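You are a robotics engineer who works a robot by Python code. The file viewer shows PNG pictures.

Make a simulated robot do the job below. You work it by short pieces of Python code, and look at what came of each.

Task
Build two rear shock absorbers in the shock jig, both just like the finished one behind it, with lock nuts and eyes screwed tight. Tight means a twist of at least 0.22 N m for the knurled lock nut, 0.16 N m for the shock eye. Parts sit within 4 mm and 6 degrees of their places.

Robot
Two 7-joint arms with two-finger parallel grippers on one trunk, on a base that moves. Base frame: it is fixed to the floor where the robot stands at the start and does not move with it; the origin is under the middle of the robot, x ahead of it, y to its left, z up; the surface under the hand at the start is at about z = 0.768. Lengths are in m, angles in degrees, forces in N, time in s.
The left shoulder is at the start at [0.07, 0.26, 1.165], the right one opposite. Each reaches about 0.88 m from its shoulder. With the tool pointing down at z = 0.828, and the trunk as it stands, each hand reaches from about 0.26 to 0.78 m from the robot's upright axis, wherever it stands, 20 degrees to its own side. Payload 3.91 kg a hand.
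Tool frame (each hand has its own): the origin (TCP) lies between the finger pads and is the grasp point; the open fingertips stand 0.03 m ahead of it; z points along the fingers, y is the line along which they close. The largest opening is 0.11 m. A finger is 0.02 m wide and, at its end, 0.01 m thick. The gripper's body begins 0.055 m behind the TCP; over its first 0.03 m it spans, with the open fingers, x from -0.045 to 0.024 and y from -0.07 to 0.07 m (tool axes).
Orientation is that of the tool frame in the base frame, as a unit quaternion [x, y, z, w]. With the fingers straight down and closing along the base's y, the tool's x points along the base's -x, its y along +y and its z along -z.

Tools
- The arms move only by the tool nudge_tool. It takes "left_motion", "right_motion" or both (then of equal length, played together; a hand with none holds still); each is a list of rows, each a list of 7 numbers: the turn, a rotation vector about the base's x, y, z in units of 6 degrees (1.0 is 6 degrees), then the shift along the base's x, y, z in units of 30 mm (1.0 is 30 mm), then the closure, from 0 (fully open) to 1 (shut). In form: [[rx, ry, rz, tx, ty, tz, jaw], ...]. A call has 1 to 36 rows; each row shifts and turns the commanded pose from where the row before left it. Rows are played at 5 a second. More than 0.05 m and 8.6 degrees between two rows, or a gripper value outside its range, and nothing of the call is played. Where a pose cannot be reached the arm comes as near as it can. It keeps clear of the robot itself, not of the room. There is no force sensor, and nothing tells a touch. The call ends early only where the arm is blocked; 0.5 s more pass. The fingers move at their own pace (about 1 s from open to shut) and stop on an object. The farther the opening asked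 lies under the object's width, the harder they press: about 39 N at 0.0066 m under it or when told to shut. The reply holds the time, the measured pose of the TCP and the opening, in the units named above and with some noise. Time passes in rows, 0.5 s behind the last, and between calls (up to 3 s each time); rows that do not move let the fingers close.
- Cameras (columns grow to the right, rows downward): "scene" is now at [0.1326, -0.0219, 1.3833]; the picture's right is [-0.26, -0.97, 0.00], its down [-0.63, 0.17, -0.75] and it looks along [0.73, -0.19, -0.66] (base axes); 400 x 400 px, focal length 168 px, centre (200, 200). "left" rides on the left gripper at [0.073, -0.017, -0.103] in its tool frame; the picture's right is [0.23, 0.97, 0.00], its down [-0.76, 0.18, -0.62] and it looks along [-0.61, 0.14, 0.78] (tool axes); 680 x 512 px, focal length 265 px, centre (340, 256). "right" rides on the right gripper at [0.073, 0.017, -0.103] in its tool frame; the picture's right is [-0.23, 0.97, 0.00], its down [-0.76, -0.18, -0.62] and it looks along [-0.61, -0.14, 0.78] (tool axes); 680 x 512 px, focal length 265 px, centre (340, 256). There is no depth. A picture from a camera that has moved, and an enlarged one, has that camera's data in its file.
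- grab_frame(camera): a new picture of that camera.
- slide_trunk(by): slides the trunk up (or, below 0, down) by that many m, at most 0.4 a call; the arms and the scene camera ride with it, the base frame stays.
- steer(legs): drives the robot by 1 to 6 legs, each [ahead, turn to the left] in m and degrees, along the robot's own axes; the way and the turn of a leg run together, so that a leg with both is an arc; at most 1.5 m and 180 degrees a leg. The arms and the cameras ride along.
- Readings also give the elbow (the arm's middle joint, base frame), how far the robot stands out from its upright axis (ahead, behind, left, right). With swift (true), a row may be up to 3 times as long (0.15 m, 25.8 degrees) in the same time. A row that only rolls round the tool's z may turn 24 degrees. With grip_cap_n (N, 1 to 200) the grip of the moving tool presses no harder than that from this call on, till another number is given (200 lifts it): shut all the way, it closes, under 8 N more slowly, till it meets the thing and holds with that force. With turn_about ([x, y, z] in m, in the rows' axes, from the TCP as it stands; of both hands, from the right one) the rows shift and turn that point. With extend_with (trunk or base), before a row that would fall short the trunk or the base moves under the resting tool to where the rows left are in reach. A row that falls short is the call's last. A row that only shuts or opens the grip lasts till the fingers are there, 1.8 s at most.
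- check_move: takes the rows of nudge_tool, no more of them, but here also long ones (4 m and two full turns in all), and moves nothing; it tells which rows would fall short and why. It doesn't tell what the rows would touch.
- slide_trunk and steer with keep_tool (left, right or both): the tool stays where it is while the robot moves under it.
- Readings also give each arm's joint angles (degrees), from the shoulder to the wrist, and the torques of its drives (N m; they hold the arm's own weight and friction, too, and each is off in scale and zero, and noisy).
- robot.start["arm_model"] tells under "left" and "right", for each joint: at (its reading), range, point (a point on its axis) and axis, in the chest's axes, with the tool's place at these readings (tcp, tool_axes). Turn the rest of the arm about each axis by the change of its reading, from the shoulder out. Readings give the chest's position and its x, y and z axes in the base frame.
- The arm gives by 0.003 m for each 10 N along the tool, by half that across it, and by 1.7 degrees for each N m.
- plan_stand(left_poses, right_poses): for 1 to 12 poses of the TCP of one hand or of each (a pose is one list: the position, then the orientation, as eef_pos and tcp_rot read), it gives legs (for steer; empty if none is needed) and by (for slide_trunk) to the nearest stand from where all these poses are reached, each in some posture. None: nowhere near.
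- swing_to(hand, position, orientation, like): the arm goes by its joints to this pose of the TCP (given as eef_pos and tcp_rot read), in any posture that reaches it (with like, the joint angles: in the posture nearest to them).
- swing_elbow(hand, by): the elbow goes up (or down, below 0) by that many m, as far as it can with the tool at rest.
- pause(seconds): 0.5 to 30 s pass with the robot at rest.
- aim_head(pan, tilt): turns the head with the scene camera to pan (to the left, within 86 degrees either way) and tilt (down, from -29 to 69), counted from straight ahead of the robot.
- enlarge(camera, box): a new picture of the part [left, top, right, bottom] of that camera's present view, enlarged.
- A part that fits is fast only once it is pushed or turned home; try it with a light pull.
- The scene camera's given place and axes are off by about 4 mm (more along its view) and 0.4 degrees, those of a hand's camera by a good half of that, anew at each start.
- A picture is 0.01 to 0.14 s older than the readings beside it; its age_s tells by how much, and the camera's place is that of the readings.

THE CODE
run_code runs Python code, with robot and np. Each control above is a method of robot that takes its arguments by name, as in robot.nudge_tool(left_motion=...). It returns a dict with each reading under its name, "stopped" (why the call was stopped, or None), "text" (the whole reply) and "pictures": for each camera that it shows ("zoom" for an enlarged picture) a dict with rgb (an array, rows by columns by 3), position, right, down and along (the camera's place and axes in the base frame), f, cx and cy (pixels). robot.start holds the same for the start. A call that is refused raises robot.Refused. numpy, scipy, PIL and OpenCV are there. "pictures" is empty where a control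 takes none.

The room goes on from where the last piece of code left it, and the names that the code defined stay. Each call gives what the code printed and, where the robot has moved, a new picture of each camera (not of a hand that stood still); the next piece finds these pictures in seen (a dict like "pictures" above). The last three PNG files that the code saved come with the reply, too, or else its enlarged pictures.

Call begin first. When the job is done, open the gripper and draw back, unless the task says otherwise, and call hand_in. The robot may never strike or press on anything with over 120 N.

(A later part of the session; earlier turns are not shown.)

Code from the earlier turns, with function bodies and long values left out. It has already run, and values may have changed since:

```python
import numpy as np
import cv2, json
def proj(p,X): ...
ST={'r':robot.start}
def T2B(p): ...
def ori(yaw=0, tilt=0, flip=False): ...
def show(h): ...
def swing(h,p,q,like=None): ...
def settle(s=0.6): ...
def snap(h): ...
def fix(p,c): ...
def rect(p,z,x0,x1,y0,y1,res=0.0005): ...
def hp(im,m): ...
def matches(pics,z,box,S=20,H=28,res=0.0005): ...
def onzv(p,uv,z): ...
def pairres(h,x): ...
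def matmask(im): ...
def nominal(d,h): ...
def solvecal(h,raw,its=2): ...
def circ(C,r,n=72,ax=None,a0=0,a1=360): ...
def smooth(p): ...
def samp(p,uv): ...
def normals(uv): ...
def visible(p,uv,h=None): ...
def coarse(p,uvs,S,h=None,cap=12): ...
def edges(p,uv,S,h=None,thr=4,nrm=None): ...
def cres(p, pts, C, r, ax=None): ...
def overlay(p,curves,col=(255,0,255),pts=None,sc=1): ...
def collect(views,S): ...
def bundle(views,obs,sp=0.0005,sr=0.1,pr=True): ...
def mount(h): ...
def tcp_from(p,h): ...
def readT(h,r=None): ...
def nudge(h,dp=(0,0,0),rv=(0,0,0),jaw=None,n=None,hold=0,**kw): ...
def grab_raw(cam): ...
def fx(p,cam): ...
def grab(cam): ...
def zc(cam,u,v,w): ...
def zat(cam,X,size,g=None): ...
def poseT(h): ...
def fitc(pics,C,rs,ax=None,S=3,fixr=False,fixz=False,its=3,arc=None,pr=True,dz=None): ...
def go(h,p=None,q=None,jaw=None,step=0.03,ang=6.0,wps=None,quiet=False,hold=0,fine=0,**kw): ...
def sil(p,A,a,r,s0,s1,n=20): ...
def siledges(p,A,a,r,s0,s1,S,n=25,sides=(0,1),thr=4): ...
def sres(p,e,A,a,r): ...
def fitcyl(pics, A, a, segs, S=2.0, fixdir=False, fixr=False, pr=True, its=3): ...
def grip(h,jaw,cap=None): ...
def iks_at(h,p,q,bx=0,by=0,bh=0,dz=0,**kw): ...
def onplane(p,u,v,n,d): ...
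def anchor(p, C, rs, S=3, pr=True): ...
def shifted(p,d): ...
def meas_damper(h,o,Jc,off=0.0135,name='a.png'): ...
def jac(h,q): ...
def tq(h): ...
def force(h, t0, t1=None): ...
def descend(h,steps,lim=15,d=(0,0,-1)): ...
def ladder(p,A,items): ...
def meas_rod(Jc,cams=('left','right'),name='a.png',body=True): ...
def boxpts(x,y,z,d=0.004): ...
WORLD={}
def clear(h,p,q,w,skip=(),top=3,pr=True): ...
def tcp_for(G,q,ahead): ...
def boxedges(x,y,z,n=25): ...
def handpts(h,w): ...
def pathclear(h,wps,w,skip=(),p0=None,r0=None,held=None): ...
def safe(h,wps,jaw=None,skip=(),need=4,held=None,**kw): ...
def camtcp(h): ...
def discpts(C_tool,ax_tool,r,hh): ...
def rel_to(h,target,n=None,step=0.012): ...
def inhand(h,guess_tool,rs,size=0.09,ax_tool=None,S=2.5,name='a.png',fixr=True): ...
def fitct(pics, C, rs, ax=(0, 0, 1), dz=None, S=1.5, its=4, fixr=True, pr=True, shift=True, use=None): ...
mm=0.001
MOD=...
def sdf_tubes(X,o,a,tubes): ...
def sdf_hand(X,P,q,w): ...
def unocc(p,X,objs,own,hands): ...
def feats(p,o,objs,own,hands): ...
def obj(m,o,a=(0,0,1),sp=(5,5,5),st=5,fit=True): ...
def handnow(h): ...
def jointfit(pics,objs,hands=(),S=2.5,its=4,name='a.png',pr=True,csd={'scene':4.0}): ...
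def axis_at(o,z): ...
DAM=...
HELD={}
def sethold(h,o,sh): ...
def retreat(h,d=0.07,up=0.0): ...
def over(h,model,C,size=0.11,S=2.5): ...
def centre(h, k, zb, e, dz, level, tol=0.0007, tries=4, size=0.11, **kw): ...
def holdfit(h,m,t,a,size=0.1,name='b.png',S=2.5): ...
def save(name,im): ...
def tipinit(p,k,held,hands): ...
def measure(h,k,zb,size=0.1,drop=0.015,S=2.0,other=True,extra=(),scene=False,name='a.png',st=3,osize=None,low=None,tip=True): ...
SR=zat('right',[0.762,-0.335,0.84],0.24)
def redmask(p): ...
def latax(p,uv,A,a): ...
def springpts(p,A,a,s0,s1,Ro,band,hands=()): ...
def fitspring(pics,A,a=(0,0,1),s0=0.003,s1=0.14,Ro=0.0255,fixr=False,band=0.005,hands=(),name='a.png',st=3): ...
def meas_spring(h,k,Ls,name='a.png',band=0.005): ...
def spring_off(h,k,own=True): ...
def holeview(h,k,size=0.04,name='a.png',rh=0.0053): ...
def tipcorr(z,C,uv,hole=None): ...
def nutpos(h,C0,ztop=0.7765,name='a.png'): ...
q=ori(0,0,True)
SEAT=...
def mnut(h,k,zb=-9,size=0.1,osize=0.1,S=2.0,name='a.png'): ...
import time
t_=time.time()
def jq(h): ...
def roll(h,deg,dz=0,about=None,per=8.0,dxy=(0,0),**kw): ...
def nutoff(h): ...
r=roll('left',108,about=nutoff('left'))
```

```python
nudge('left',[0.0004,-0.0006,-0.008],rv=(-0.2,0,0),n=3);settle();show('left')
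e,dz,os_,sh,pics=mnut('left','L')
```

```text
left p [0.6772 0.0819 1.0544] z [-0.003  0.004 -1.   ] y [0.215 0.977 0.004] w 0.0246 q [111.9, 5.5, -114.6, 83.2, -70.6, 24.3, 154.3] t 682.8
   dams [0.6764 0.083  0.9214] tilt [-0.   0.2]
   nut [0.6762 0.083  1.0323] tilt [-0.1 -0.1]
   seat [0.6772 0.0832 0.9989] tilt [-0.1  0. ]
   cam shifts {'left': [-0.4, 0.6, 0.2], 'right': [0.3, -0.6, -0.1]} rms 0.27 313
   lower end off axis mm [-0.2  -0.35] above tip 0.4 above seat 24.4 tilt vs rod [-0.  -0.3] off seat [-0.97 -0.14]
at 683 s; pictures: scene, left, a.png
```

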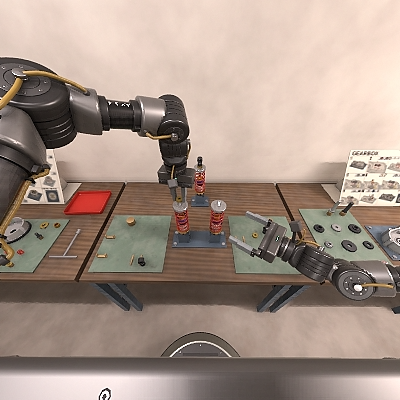

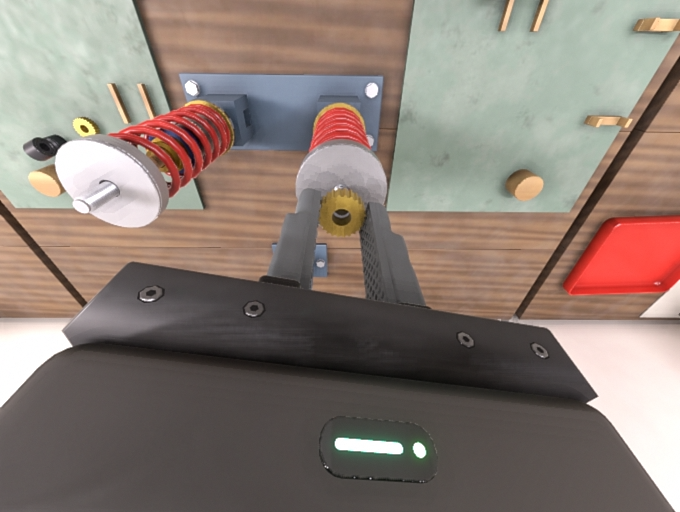

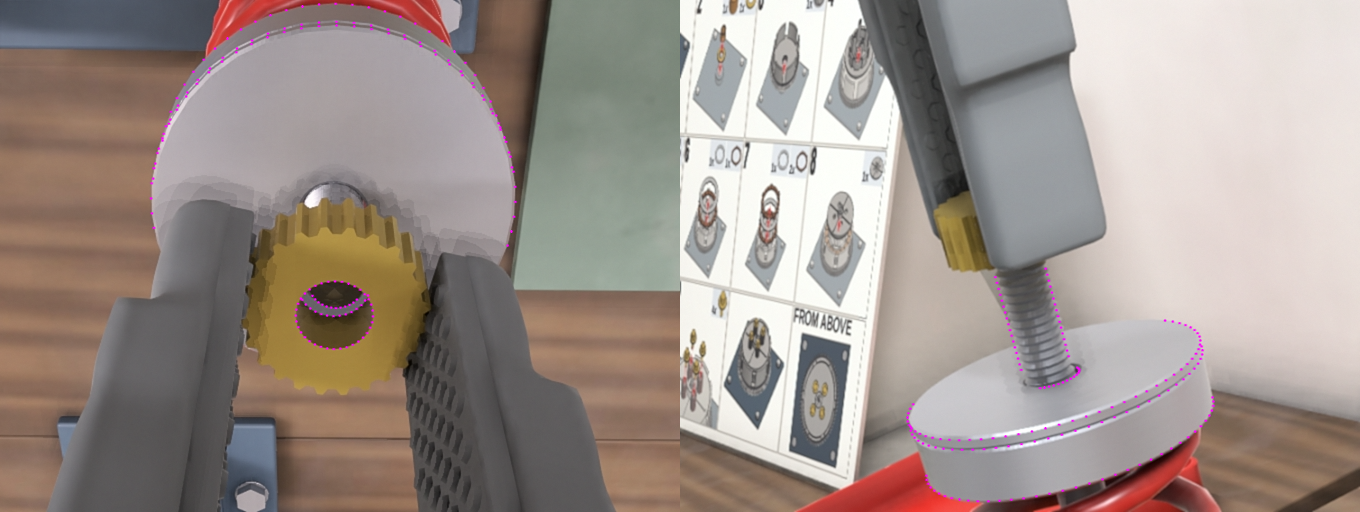

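```python
def tqavg(h,n=3):
    T=[];P=[]
    for i in range(n):
        settle(0.5);T.append(tq(h));P.append(poseT(h)[0])
    return np.mean(T,0),np.mean(P,0)
descend('left',[0.0015,0.0015,0.0015,0.0015],lim=4.0)
e,dz,os_,sh,pics=mnut('left','L');show('left')
```

```text
cmd 1.5 moved [-1.1  0.8 -0.3] z 1.0541 F [0. 0. 0.] w 0.0246
 cmd 3.0 moved [-1.1  0.  -2.7] z 1.0517 F [0.4 0.  0. ] w 0.0246
 cmd 4.5 moved [ 0.3 -0.1 -3.5] z 1.0509 F [ 0.5 -0.3  0. ] w 0.0246
 cmd 6.0 moved [-0.9  1.5 -4.5] z 1.0499 F [ 0.8 -0.3 -0.6] w 0.0246
   dams [0.6763 0.0833 0.9213] tilt [-0.   0.2]
   nut [0.6755 0.0839 1.0274] tilt [ 0.1 -0.2]
   seat [0.6769 0.0835 0.9991] tilt [-0.1  0.1]
   cam shifts {'left': [0.2, 0.2, -0.5], 'right': [-0.2, -0.4, 0.0]} rms 0.27 304
   lower end off axis mm [-0.88  0.22] above tip -4.4 above seat 19.4 tilt vs rod [ 0.1 -0.4] off seat [-1.41  0.43]
left p [0.6763 0.0834 1.0499] z [-0.002  0.005 -1.   ] y [0.214 0.977 0.004] w 0.0246 q [111.3, 5.6, -114.7, 83.4, -70.3, 23.7, 154.4] t 684.6
at 685 s; pictures: scene, left, a.png
```

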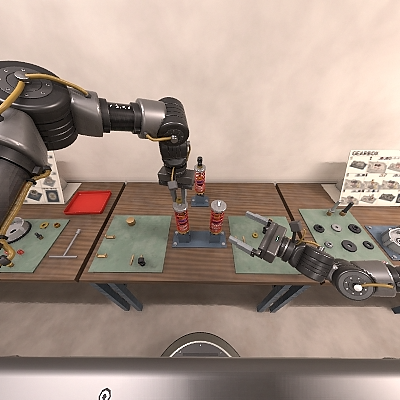

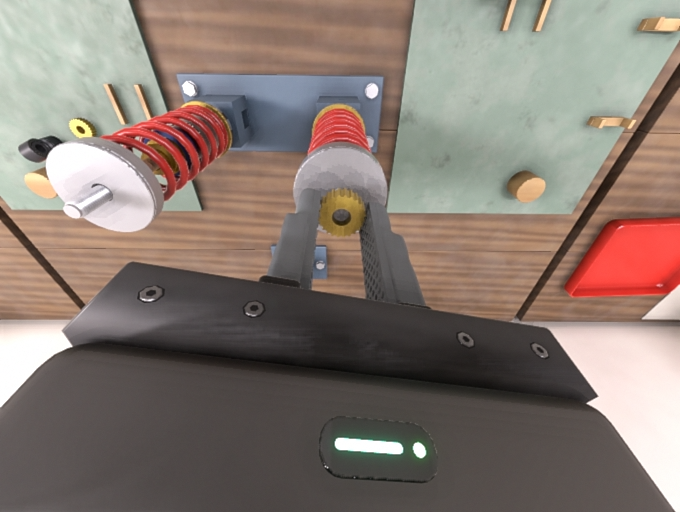

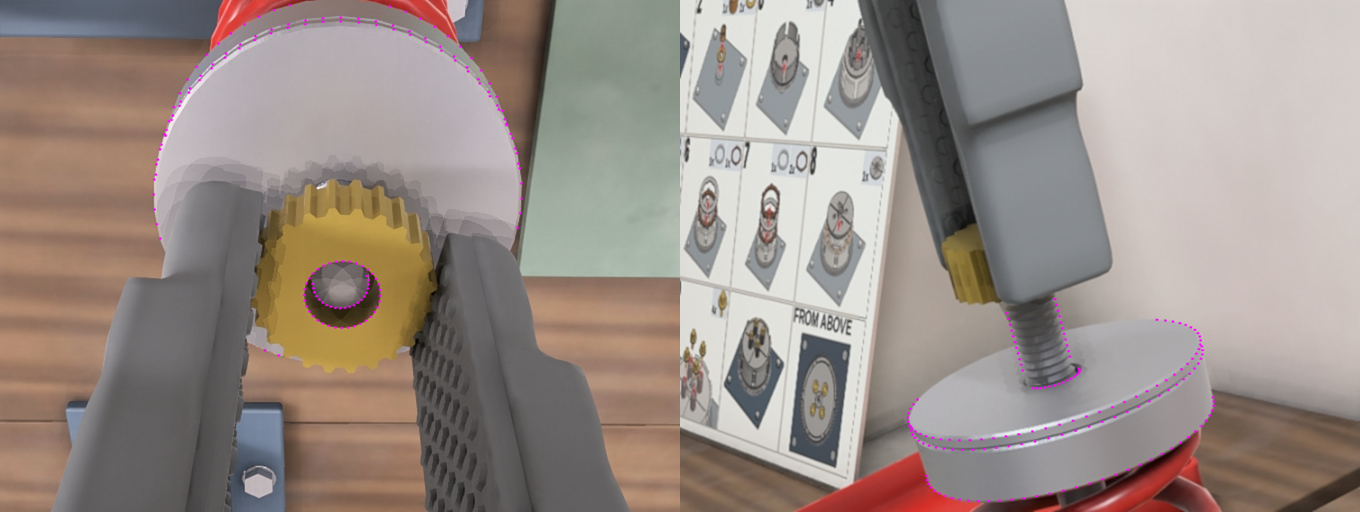

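```python
t00=tq('left')
descend('left',[0.0015]*6,lim=4.0)
print(force('left',t00).round(2))
e,dz,os_,sh,pics=mnut('left','L');show('left')
```

```text
cmd 1.5 moved [-0.2 -1.5 -2.3] z 1.0476 F [0. 0. 0.] w 0.0246
 cmd 3.0 moved [ 1.1 -0.8 -3. ] z 1.0469 F [-0.1 -0.1 -0. ] w 0.0246
 cmd 4.5 moved [ 0.3 -1.3 -5.5] z 1.0445 F [ 1.  -0.4 -0.3] w 0.0246
 cmd 6.0 moved [ 0.1 -0.5 -6.9] z 1.0431 F [-0.1  0.   0. ] w 0.0246
 cmd 7.5 moved [ 0.5 -1.  -8.1] z 1.0418 F [ 0.7 -0.4  0.1] w 0.0246
 cmd 9.0 moved [ 0.8 -1.1 -9.6] z 1.0403 F [ 0.  -0.2  0. ] w 0.0246
[-1.06  0.31  0.72 -0.08 -0.36  0.04]
   dams [0.6765 0.083  0.9214] tilt [-0.1  0.2]
   nut [0.6764 0.083  1.0195] tilt [-0.  -0.1]
   seat [0.677  0.0831 0.999 ] tilt [0.  0.1]
   cam shifts {'left': [-0.1, 0.6, -0.3], 'right': [-0.1, -0.5, -0.0]} rms 0.3 286
   lower end off axis mm [ 0.05 -0.24] above tip -12.3 above seat 11.6 tilt vs rod [ 0.1 -0.3] off seat [-0.62 -0.05]
left p [0.6771 0.0823 1.0403] z [-0.003  0.004 -1.   ] y [0.214 0.977 0.003] w 0.0246 q [110.3, 5.5, -114.9, 83.2, -70.0, 22.9, 154.4] t 687.9
at 688 s; pictures: scene, left, a.png
```

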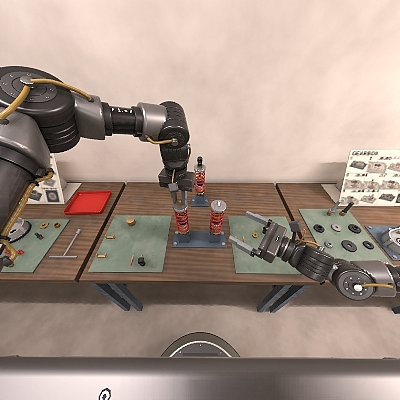

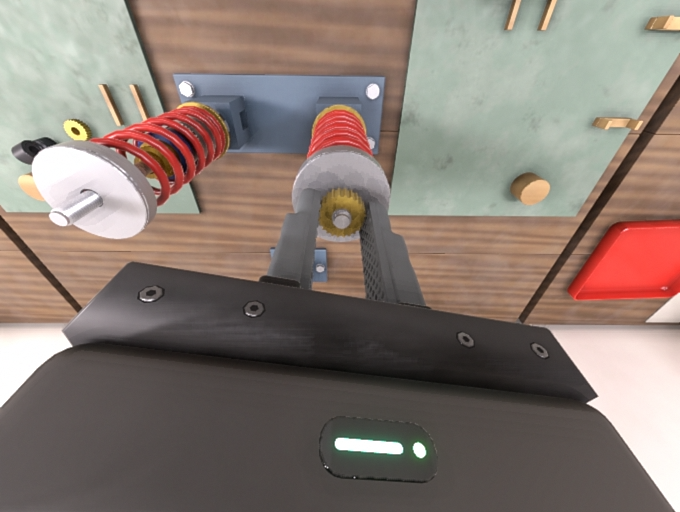

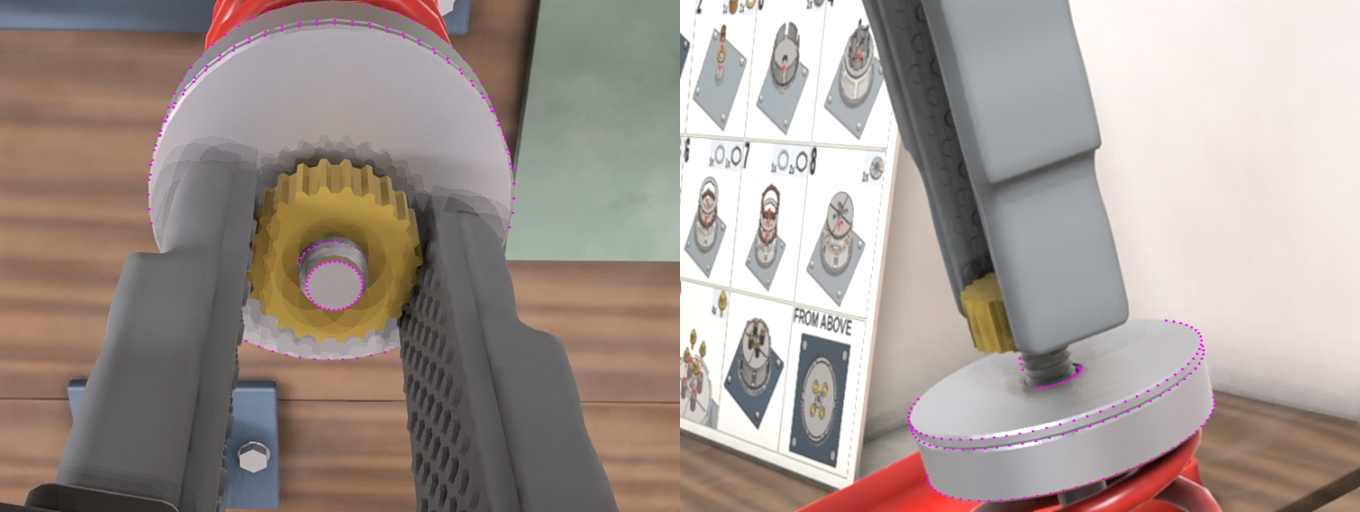

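```python
t00=tq('left')
descend('left',[0.0015]*8,lim=3.5)
print(force('left',t00).round(2))
e,dz,os_,sh,pics=mnut('left','L');show('left')
```

```text
cmd 1.5 moved [-0.4  0.2 -1.1] z 1.0392 F [0. 0. 0.] w 0.0246
 cmd 3.0 moved [-0.8 -1.1 -3.2] z 1.0371 F [-1.5  1.3  1.7] w 0.0246
 cmd 4.5 moved [-0.8 -0.7 -3.2] z 1.0371 F [-1.8  1.7 -0.4] w 0.0246
 cmd 6.0 moved [-0.9 -0.8 -3.3] z 1.0371 F [-0.1 -0.2 -6.2] w 0.0246
[ 0.67 -0.36 -6.07  0.21  0.1  -0.05]
   dams [0.6765 0.0828 0.9214] tilt [-0.2  0.3]
   nut [0.6751 0.0831 1.0154] tilt [-0. -0.]
   seat [0.6767 0.0832 0.9992] tilt [0.1 0. ]
   cam shifts {'left': [0.2, 1.1, 0.0], 'right': [-0.1, -1.2, -1.7]} rms 0.34 291
   lower end off axis mm [-1.13 -0.17] above tip -16.5 above seat 7.2 tilt vs rod [ 0.2 -0.3] off seat [-1.6  -0.12]
left p [0.6762 0.0814 1.0371] z [-0.004  0.001 -1.   ] y [0.214 0.977 0.001] w 0.0246 q [109.8, 5.6, -114.9, 83.2, -69.7, 22.5, 154.4] t 689.6
at 690 s; pictures: scene, left, a.png
```

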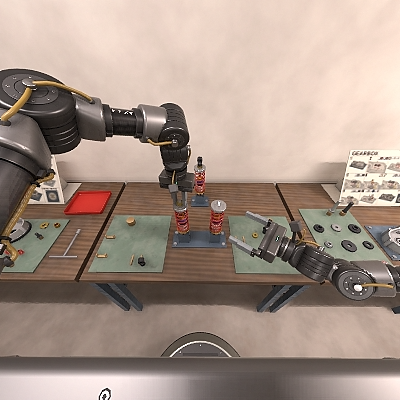

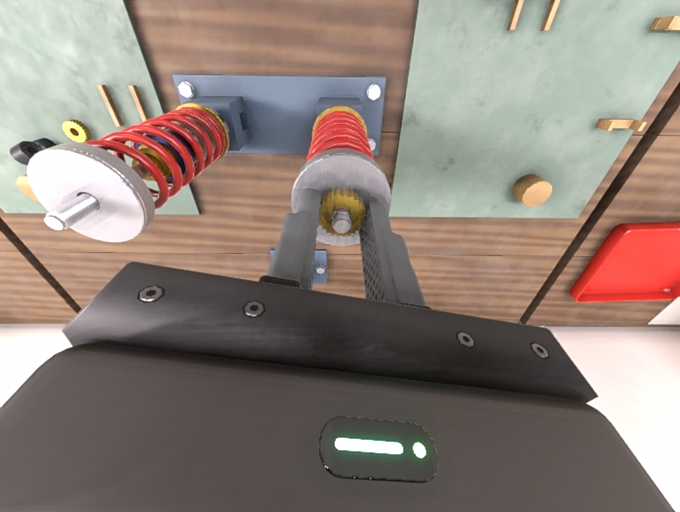

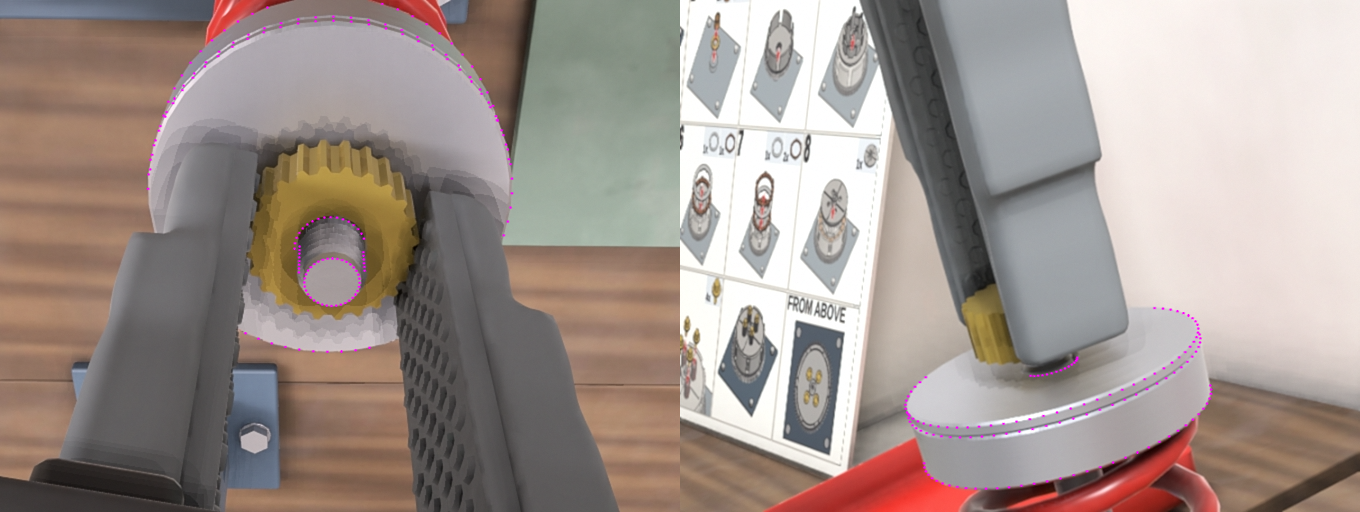

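```python
def stat(h,t0,tag=''):
    P=poseT(h)[0];w=force(h,t0);print(tag,'j7 %.1f'%jq(h)[6],'P',P,'F',w[:3].round(1),'t7 %.2f'%tq(h)[6],'w',ST['r'][h+'_grip_width'],ST['r']['stopped'] or '')
    return w
for i in range(6):
    roll('left',-50,dz=-0.00025,about=nutoff('left'));stat('left',t00)
    if abs(tq('left')[6])>0.4 or ST['r']['stopped']: break
e,dz,os_,sh,pics=mnut('left','L');show('left')
```

```text
j7 109.4 P [0.6759 0.0821 1.0366] F [ 2.2  0.5 -5.2] t7 -0.03 w 0.0246 
 j7 62.2 P [0.6742 0.0813 1.0368] F [ 3.9  0.8 -5.5] t7 0.00 w 0.0246 
 j7 12.2 P [0.6747 0.0826 1.0359] F [ 2.6  0.8 -6. ] t7 -0.03 w 0.0246 
 j7 -38.2 P [0.6745 0.0825 1.0363] F [ 2.3  2.  -4.1] t7 -0.04 w 0.0246 
 j7 -87.9 P [0.6762 0.0845 1.0359] F [ 2.2  3.  -4.4] t7 0.00 w 0.0246 
 j7 -137.0 P [0.6772 0.0829 1.0364] F [ 4.9  0.9 -4.4] t7 0.01 w 0.0242 
   dams [0.6775 0.0835 0.9209] tilt [-0.1  0.4]
   nut [0.6769 0.0838 1.0123] tilt [-0.2 -0.1]
   seat [0.6774 0.0836 0.9996] tilt [0.1 0.2]
   cam shifts {'left': [-1.0, 0.6, -0.1], 'right': [0.4, -1.4, -1.1]} rms 0.38 311
   lower end off axis mm [-0.41 -0.24] above tip -19.1 above seat 3.7 tilt vs rod [-0.1 -0.5] off seat [-0.48  0.26]
left p [0.6772 0.0829 1.0364] z [ 0.002 -0.003 -1.   ] y [-0.741  0.672 -0.003] w 0.0242 q [117.9, 2.1, -130.4, 87.5, -51.6, 29.5, -137.0] t 700.2
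at 700 s; pictures: scene, left, a.png
```

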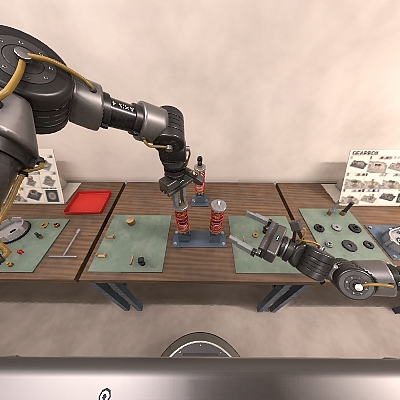

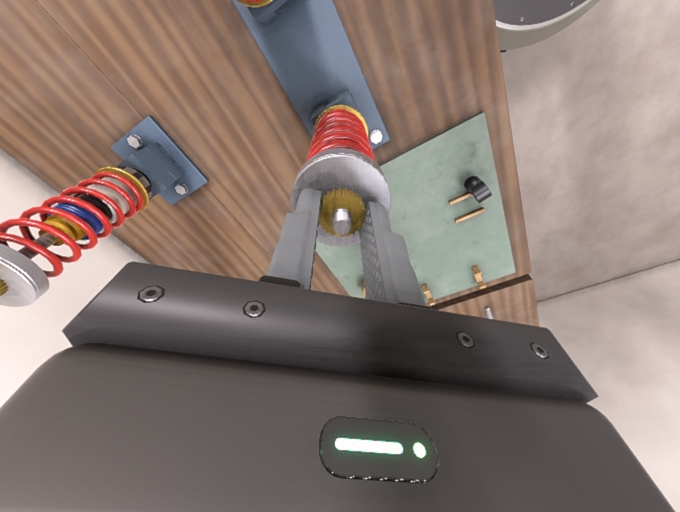

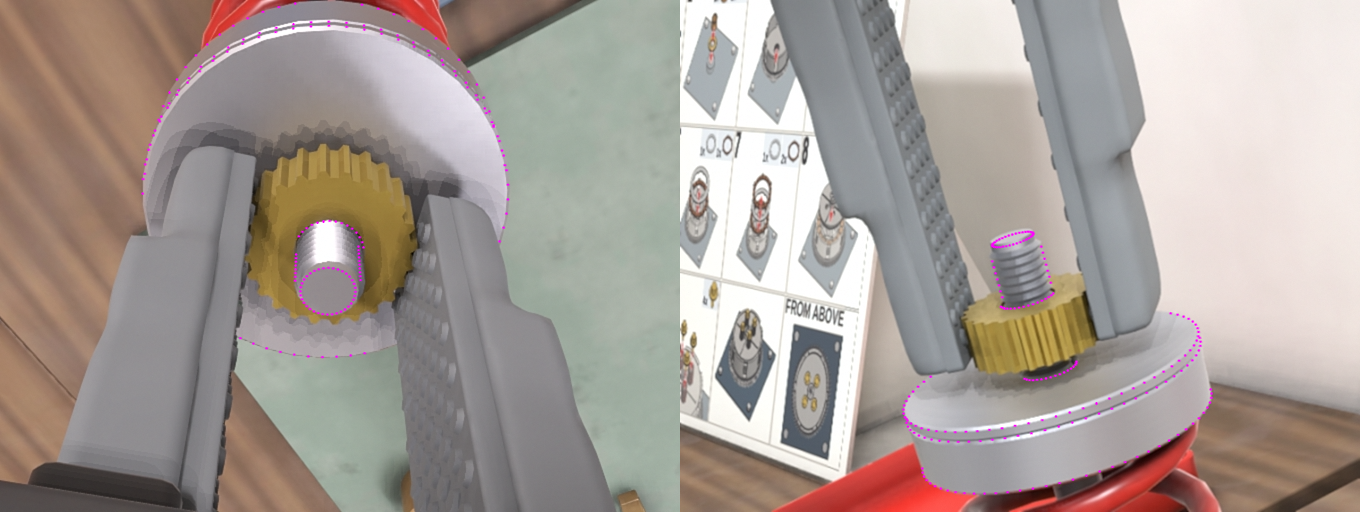

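```python
nudge('left',[0,0,0.0015],n=1)
grip('left',0.62);settle();stat('left',t00)
MOD['nut']={'tubes':[(5.2,12.3,-9,0)],'circ':[(5.2,0),(12.6,0),(12.6,-9)],'sil':[(12.9,-8,-1)]}
def nuth(k,cam,z0,name='a.png',size=0.08,hands=()):
    p=zat(cam,axis_at(DAM[k],1.007),size)
    os_,sh=jointfit([p],[DAM[k],obj('nut',axis_at(DAM[k],z0),DAM[k]['a'],st=0.5,sp=(0.4,0.4,2)),SEAT[k]],hands=hands,S=1.5,name=name,pr=False)
    g=(os_[1]['o'][2]-0.009-os_[2]['o'][2])*1000;print('  nut top %.4f gap over seat %.2f  tip over nut %.2f seat %.4f'%(os_[1]['o'][2],g,(os_[0]['o'][2]+0.1015-os_[1]['o'][2])*1000,os_[2]['o'][2]),'axis',axis_at(os_[0],1.01)[:2])
    return os_,p
os_,p=nuth('L','right',1.014,hands=[handnow('left')])
save('b.png',p['rgb'])
```

```text
width 0.0415
 j7 -137.0 P [0.6781 0.0831 1.0367] F [ 4.3  1.2 -1.9] t7 0.03 w 0.0415 
  nut top 1.0120 gap over seat 3.83  tip over nut 10.73 seat 0.9992 axis [0.6775 0.0842]
at 702 s; pictures: scene, left, a.png, b.png
```

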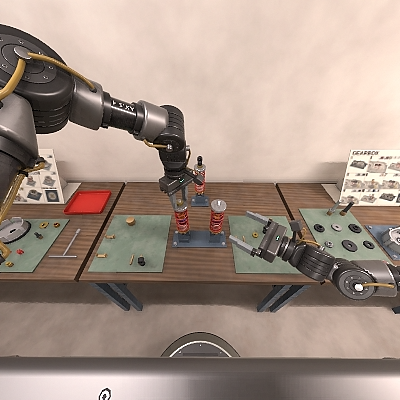

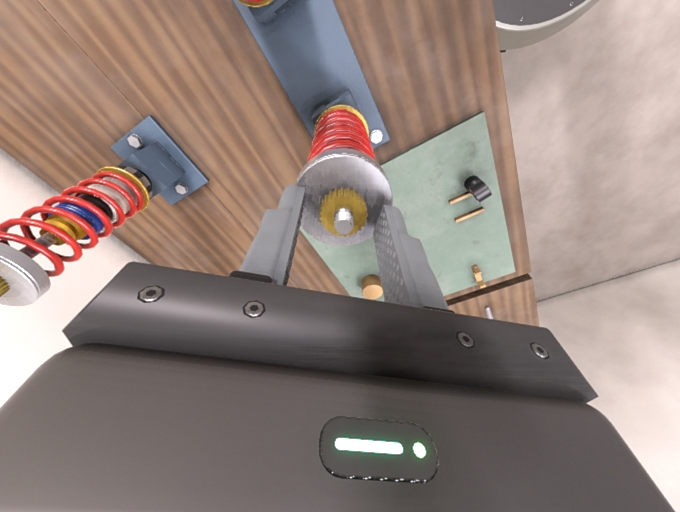

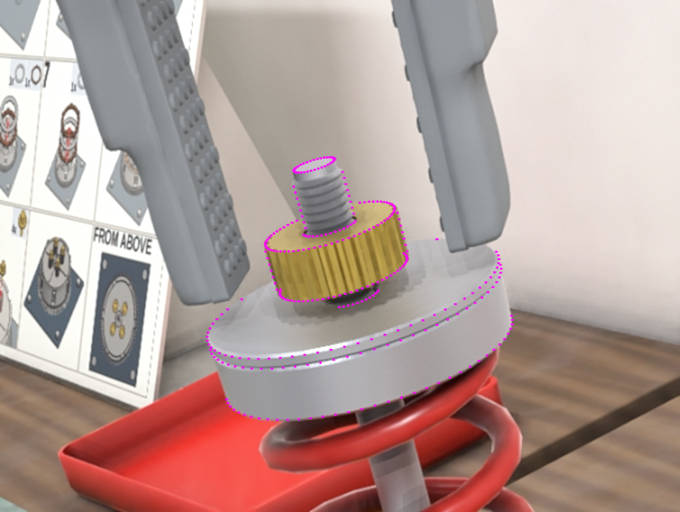

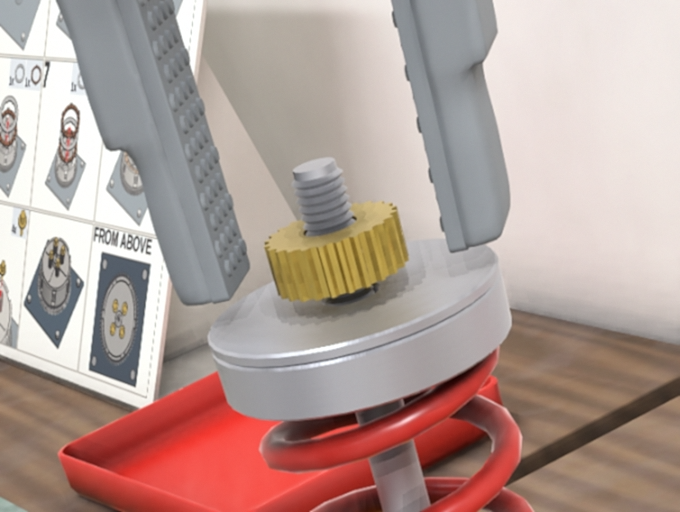

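```python
def back(h,target):
    s=1 if h=='left' else SR
    d=s*(target-jq(h)[6]);P,q=poseT(h);ax=-q.apply([0,0,1.]);n=int(np.ceil(abs(d)/18))
    r=nudge(h,[0,0,0],ax*d,n=n)
    return r
SR=-1
def tipoff(h,k,name='a.png'):
    T=axis_at(DAM[k],1.0227);p=zat(h,T,0.06)
    C,rs=fitc([p],T,[0.0039],fixz=True,fixr=True,pr=False,S=2.5)
    P,q=camtcp(h);A=P+q.apply([0,0,1.])*(P[2]-1.012)
    print('  tip',C,'TCP',P,'tip-axis mm',((C-A)[:2]*1000).round(2),'tilt',np.degrees(q.apply([0,0,1.])[:2]).round(2))
    if name: save(name,overlay(p,[circ(C,rs[0])]))
    return (C-A)[:2]
back('left',150);settle();show('left')
d=tipoff('left','L')
```

```text
left p [0.679  0.0841 1.0358] z [-0.002  0.001 -1.   ] y [ 0.426  0.905 -0.   ] w 0.0415 q [108.3, 6.4, -111.8, 82.6, -72.9, 20.6, 140.3] t 706.6
  tip [0.6783 0.0834 1.0227] TCP [0.6794 0.0841 1.0361] tip-axis mm [-1.   -0.72] tilt [-0.11  0.04]
at 707 s; pictures: scene, left, a.png
```

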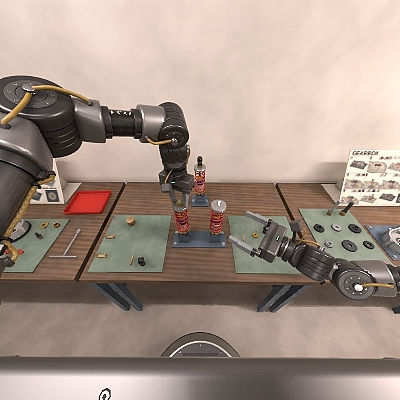

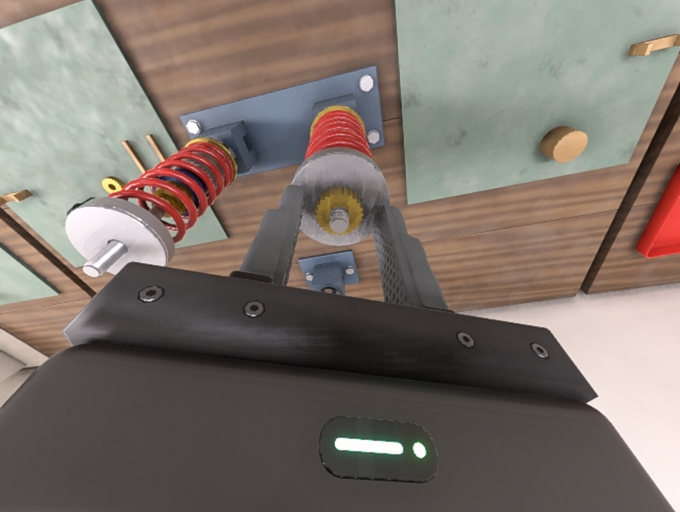

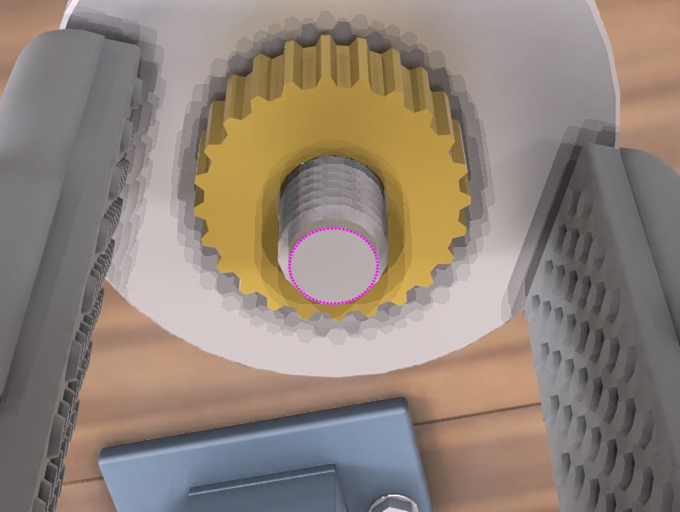

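```python
nudge('left',[-0.002,-0.0008,0.0005],(0,0,10),n=2);settle()
d=tipoff('left','L',name=None)
t00=tq('left')
grip('left',1.0,cap=20);settle(0.5);stat('left',t00)
def stroke(h,total,step=40,pitch=0.002,tlim=0.2,t0=None):
    done=0;t0=tq(h) if t0 is None else t0
    while done<total-1:
        s=min(step,total-done);roll(h,-s,dz=-pitch*s/360);done+=s;stat(h,t0,'%d'%done)
        if abs(tq(h)[6])>tlim or ST['r']['stopped']: break
    return done
stroke('left',290,step=48.4,t0=t00)
os_,p=nuth('L','right',1.0105,hands=[handnow('left')])
```

```text
tip [0.6771 0.0829 1.0227] TCP [0.6762 0.0822 1.037 ] tip-axis mm [0.96 0.69] tilt [-0.21  0.  ]
  width 0.0246
 j7 151.4 P [0.6752 0.0822 1.0361] F [-0.3  0.8  0.1] t7 0.04 w 0.0245 
48 j7 106.7 P [0.6753 0.083  1.0363] F [ 0.5  0.4 -0.8] t7 -0.03 w 0.0246 
96 j7 62.5 P [0.6737 0.0825 1.0357] F [1.7 2.2 1.5] t7 0.05 w 0.0245 
145 j7 14.5 P [0.6745 0.0811 1.0352] F [1.3 2.3 7.6] t7 0.06 w 0.0245 
193 j7 -34.1 P [0.6744 0.0837 1.0367] F [4.4 1.2 6.3] t7 0.01 w 0.0245 
242 j7 -82.2 P [0.6755 0.0816 1.0362] F [4.7 1.1 6.6] t7 -0.06 w 0.0245 
290 j7 -130.3 P [0.6747 0.0822 1.0367] F [2.2 2.2 7.1] t7 0.03 w 0.0245 
  nut top 1.0109 gap over seat 2.81  tip over nut 11.83 seat 0.9990 axis [0.677 0.084]
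at 722 s; pictures: scene, left, a.png
```

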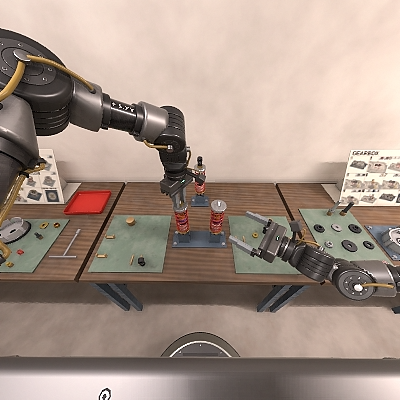

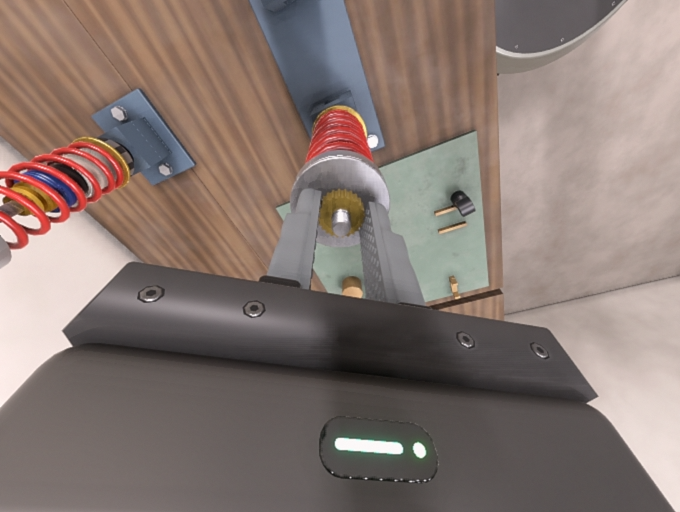

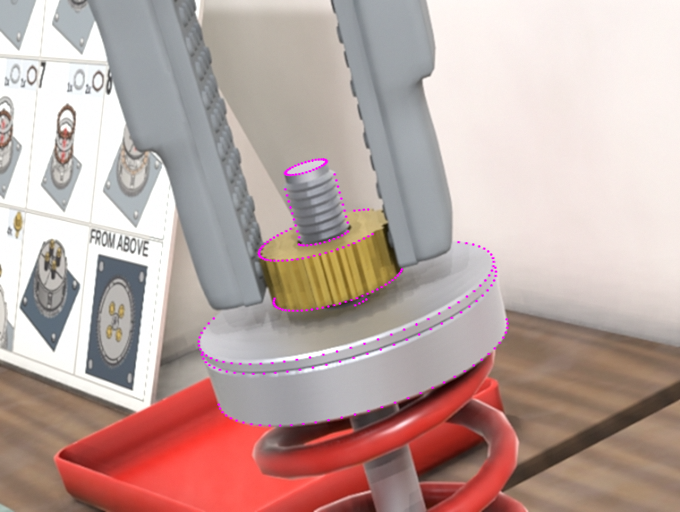

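```python
def regrip(h,k,cap=20,j=155,open_=0.62,ztcp=None,tip=True):
    grip(h,open_)
    back(h,j if h=='left' else -j)
    r=(j if h=='left' else -j)-jq(h)[6]
    settle(0.5)
    d=tipoff(h,k,name=None)
    P,q=poseT(h);tl=q.apply([0,0,1.]);rv=np.degrees(np.cross(tl,[0,0,-1.]))*0.7
    dz=0 if ztcp is None else ztcp-P[2]
    nudge(h,[d[0]*0.8,d[1]*0.8,dz],rv+[0,0,r if h=='left' else -r],n=3);settle(0.5)
    d=tipoff(h,k,name=None)
    t0=tq(h);grip(h,1.0,cap=cap);settle(0.5);stat(h,t0)
    return t0
t00=regrip('left','L',ztcp=1.0352)
stroke('left',300,step=50,pitch=0.0015,t0=t00)
os_,p=nuth('L','right',1.0097,hands=[handnow('left')])
```

```text
width 0.0417
  tip [0.6763 0.084  1.0227] TCP [0.6737 0.0821 1.0379] tip-axis mm [2.62 1.79] tilt [-0.14  0.09]
  tip [0.6764 0.0838 1.0227] TCP [0.6763 0.0837 1.0349] tip-axis mm [0.08 0.07] tilt [-0.12  0.09]
  width 0.025
 j7 153.6 P [0.6762 0.0833 1.0344] F [-0.8  0.4  0.3] t7 0.03 w 0.025 
50 j7 107.5 P [0.6774 0.084  1.0335] F [0.  1.6 3.2] t7 0.04 w 0.025 
100 j7 61.4 P [0.6772 0.0844 1.0337] F [3.8 3.2 2.3] t7 -0.01 w 0.025 
150 j7 11.8 P [0.6759 0.0844 1.0334] F [ 5.   1.6 -0.6] t7 -0.03 w 0.025 
200 j7 -37.3 P [0.6763 0.0839 1.0331] F [5.5 1.5 5.6] t7 0.04 w 0.025 
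250 j7 -88.1 P [0.6765 0.0838 1.0329] F [3.9 1.4 5.3] t7 0.06 w 0.025 
300 j7 -136.3 P [0.6766 0.085  1.033 ] F [3.2 2.4 7.1] t7 0.06 w 0.025 
  nut top 1.0099 gap over seat 1.90  tip over nut 12.82 seat 0.9990 axis [0.6772 0.0842]
at 743 s; pictures: scene, left, a.png
```

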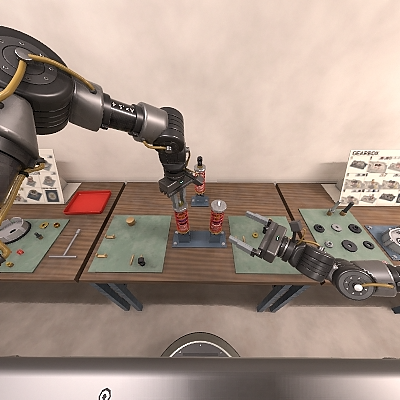

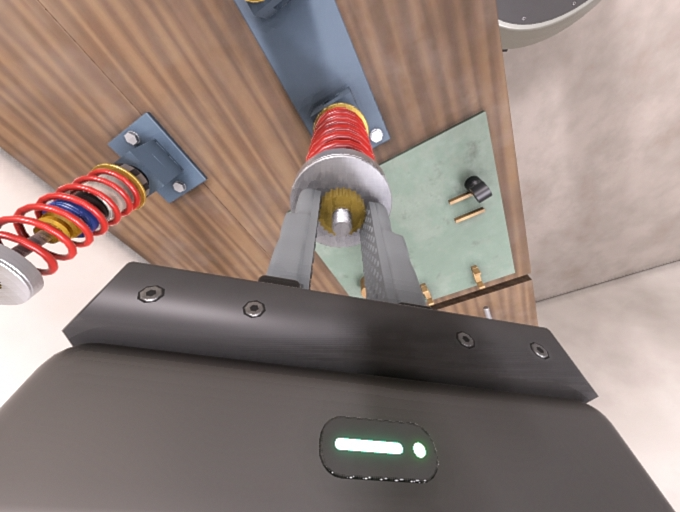

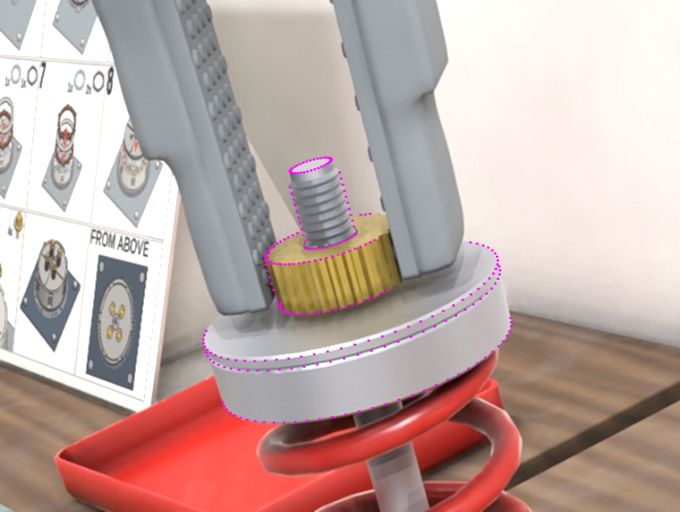

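```python
t00=regrip('left','L',ztcp=1.033)
stroke('left',300,step=25,pitch=0.00125,t0=t00)
os_,p=nuth('L','right',1.009,hands=[handnow('left')])
```

```text
width 0.0419
  tip [0.6771 0.0845 1.0227] TCP [0.677  0.0841 1.0344] tip-axis mm [0.09 0.28] tilt [0.16 0.26]
  tip [0.6765 0.0844 1.0227] TCP [0.6756 0.0838 1.0336] tip-axis mm [0.92 0.57] tilt [0.03 0.07]
  width 0.025
 j7 155.0 P [0.6755 0.085  1.0325] F [-0.7 -0.2 -0.3] t7 0.01 w 0.025 
25 j7 131.5 P [0.6765 0.084  1.0328] F [ 1.4 -0.8  2.1] t7 0.03 w 0.025 
50 j7 108.4 P [0.6765 0.0848 1.0334] F [0.6 0.9 2.3] t7 0.05 w 0.025 
75 j7 85.4 P [0.6758 0.084  1.0329] F [3.6 0.9 3.1] t7 0.02 w 0.025 
100 j7 62.5 P [0.6773 0.0854 1.0331] F [4.5 1.  3.2] t7 -0.03 w 0.025 
125 j7 37.4 P [0.6764 0.0844 1.0331] F [3.4 0.8 3.9] t7 -0.01 w 0.025 
150 j7 12.9 P [0.6771 0.0851 1.0322] F [5.6 0.6 4.3] t7 -0.02 w 0.025 
175 j7 -13.1 P [0.6763 0.0849 1.0331] F [2.8 0.4 4.6] t7 0.00 w 0.025 
200 j7 -37.6 P [0.6755 0.0855 1.0328] F [ 5.4 -0.3  0.7] t7 -0.03 w 0.0249 
225 j7 -62.0 P [0.6769 0.0838 1.032 ] F [4.  0.2 3.8] t7 -0.02 w 0.0249 
250 j7 -87.5 P [0.6766 0.0847 1.0317] F [4.1 1.5 1.5] t7 -0.02 w 0.0249 
275 j7 -112.0 P [0.677  0.0849 1.0324] F [3.7 0.5 3.9] t7 -0.01 w 0.0248 
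300 j7 -136.2 P [0.6765 0.0849 1.0323] F [3.3 1.9 1.3] t7 0.03 w 0.0248 
  nut top 1.0100 gap over seat 1.94  tip over nut 12.49 seat 0.9991 axis [0.677  0.0836]
at 767 s; pictures: scene, a.png
```

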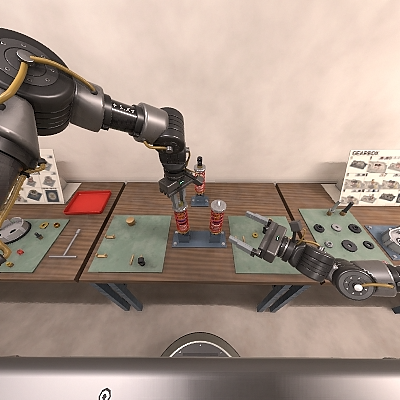

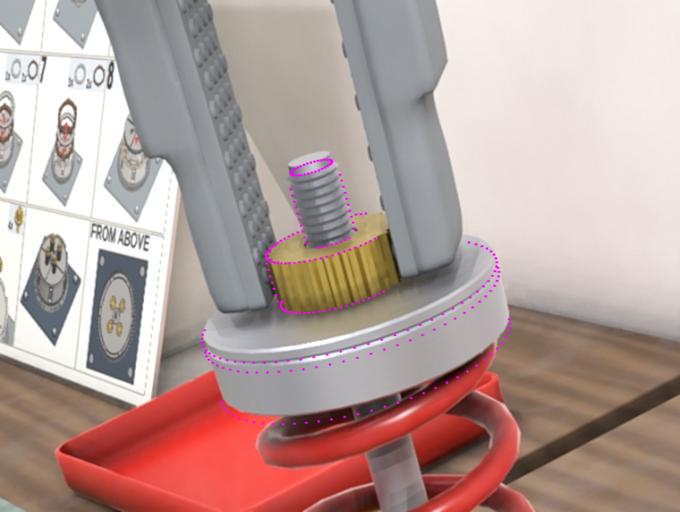

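```python
nudge('left',[0,0,-0.0015],n=1)
grip('left',0.62);settle(0.5)
os_,p=nuth('L','right',1.009,hands=[handnow('left')])
show('left')
```

```text
width 0.0417
  nut top 1.0101 gap over seat 1.99  tip over nut 12.45 seat 0.9991 axis [0.677  0.0837]
left p [0.6768 0.0844 1.0315] z [-0.001  0.    -1.   ] y [-0.754  0.657  0.001] w 0.0417 q [117.2, 2.1, -130.3, 87.3, -52.0, 29.0, -136.2] t 769.8
at 770 s; pictures: scene, left, a.png
```

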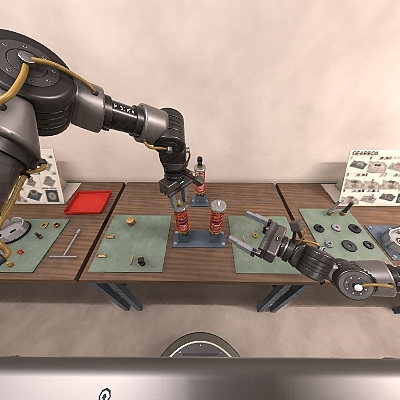

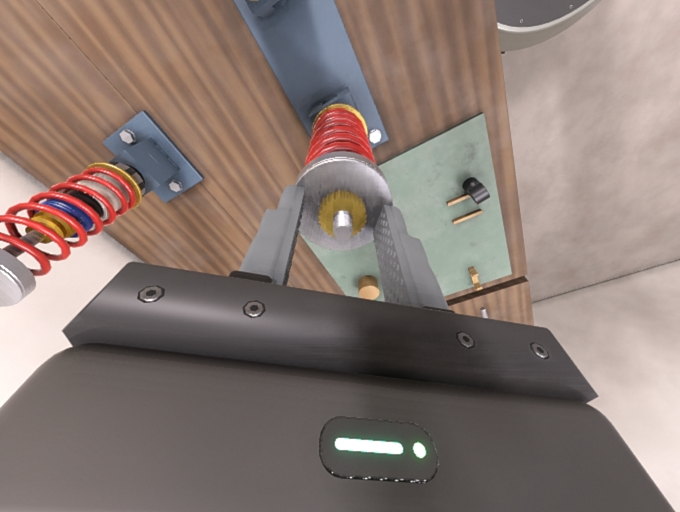

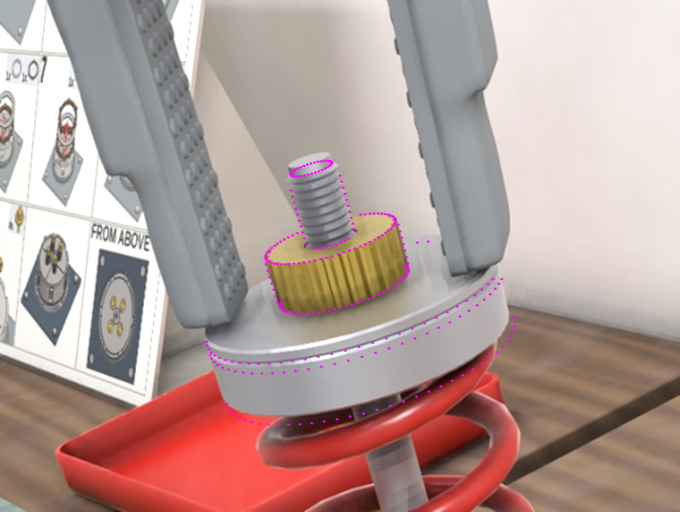

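```python
def prealign(p,objs,allobjs,hands=(),S=3.0):
    smooth(p);F=[]
    for o in objs:
        i=[j for j,x in enumerate(allobjs) if x is o][0];F+=feats(p,o,allobjs,i,hands)
    X=np.vstack([f[2] for f in F]);uv=np.vstack([f[3] for f in F]);n=np.vstack([f[4] for f in F])
    dist=(X.mean(0)-p['position'])@p['along'];k=p['f']/dist/1000
    g=np.arange(-S*k,S*k,0.7);D=np.stack(np.meshgrid(g,g),-1).reshape(-1,1,2)
    sc=np.sqrt(np.linalg.norm(samp(p,uv+D+1.2*n)-samp(p,uv+D-1.2*n),axis=-1)).mean(1);d=D[sc.argmax(),0]
    p2=dict(p);p2['position']=p['position']-(d[0]*p['right']+d[1]*p['down'])/k/1000
    return p2,d/k
def nuth(k,cam,z0,name='a.png',size=0.08,hands=()):
    p=zat(cam,axis_at(DAM[k],1.007),size)
    N=obj('nut',axis_at(DAM[k],z0),DAM[k]['a'],st=0.5,sp=(0.4,0.4,2));al=[DAM[k],N,SEAT[k]]
    p,d=prealign(p,[DAM[k],SEAT[k]],al,hands)
    os_,sh=jointfit([p],al,hands=hands,S=0.8,name=name,pr=False)
    g=(os_[1]['o'][2]-0.009-os_[2]['o'][2])*1000;print('  shift',d.round(1),'nut top %.4f gap over seat %.2f  tip over nut %.2f seat %.4f'%(os_[1]['o'][2],g,(os_[0]['o'][2]+0.1015-os_[1]['o'][2])*1000,os_[2]['o'][2]))
    return os_,p
os_,p=nuth('L','right',1.009,hands=[handnow('left')])
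```

```text
shift [-1.3 -2.2] nut top 1.0079 gap over seat -0.00  tip over nut 15.06 seat 0.9989
at 770 s; pictures: a.png
```

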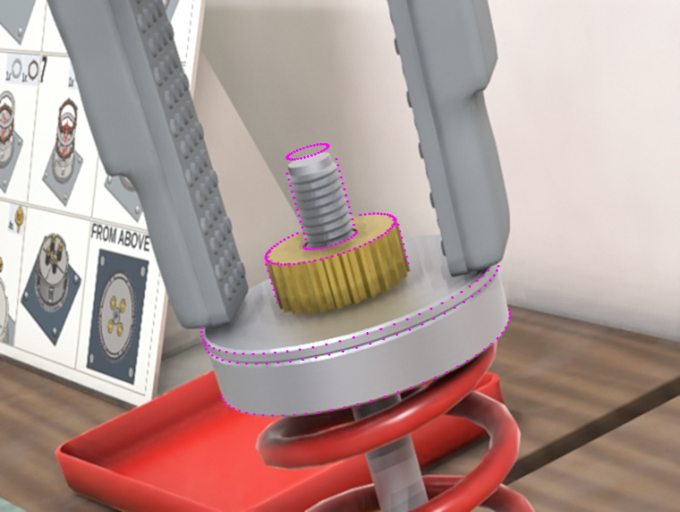

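```python
def stackfit(p,k,zn,hands=(),name='a.png',S=3.0,eye=None):
    # common axis, tip height fixed; free: picture shift, nut height, seat height
    A=DAM[k];best=None
    T=axis_at(A,1.0227);a=A['a'];smooth(p)
    def pts(zn,zs):
        objs=[A,obj('nut',axis_at(A,zn),a),obj('seat',axis_at(A,zs),a)]
        return objs,[feats(p,o,objs,i,hands) for i,o in enumerate(objs)]
    dist=(T-p['position'])@p['along'];kk=p['f']/dist/1000
    def score(F,D):
        uv=np.vstack([f[3] for f in F]);n=np.vstack([f[4] for f in F])
        return np.sqrt(np.linalg.norm(samp(p,uv+D+1.2*n)-samp(p,uv+D-1.2*n),axis=-1)).mean(-1)
    objs,F=pts(zn,0.999)
    g=np.arange(-S*kk,S*kk,0.5);D=np.stack(np.meshgrid(g,g),-1).reshape(-1,1,2)
    out=[];ims=p['rgb'].copy();dd=[]
    for i in range(3):
        d=D[score(F[i],D).argmax(),0];dd.append(d)
        for f in F[i]:
            for u,v in f[3]+d: cv2.circle(ims,(int(round(u)),int(round(v))),1,(255,0,255),-1)
    up=proj(p,T+a*0.001)-proj(p,T);dz=[d@up/(up@up) for d in dd]
    print('  tip over nut %.2f, nut over seat %.2f'%((1.0227-zn)*1000+dz[0]-dz[1],(zn-0.009-0.999)*1000+dz[1]-dz[2]),np.round(dd,1).tolist())
    save(name,np.hstack([ims,p['rgb']]))
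p=zat('right',axis_at(DAM['L'],1.007),0.08)
stackfit(p,'L',1.009,[handnow('left')])
```

```text
tip over nut 13.78, nut over seat 0.33 [[-6.0, -7.0], [-6.0, -6.5], [-5.0, -11.0]]
at 770 s; pictures: a.png
```

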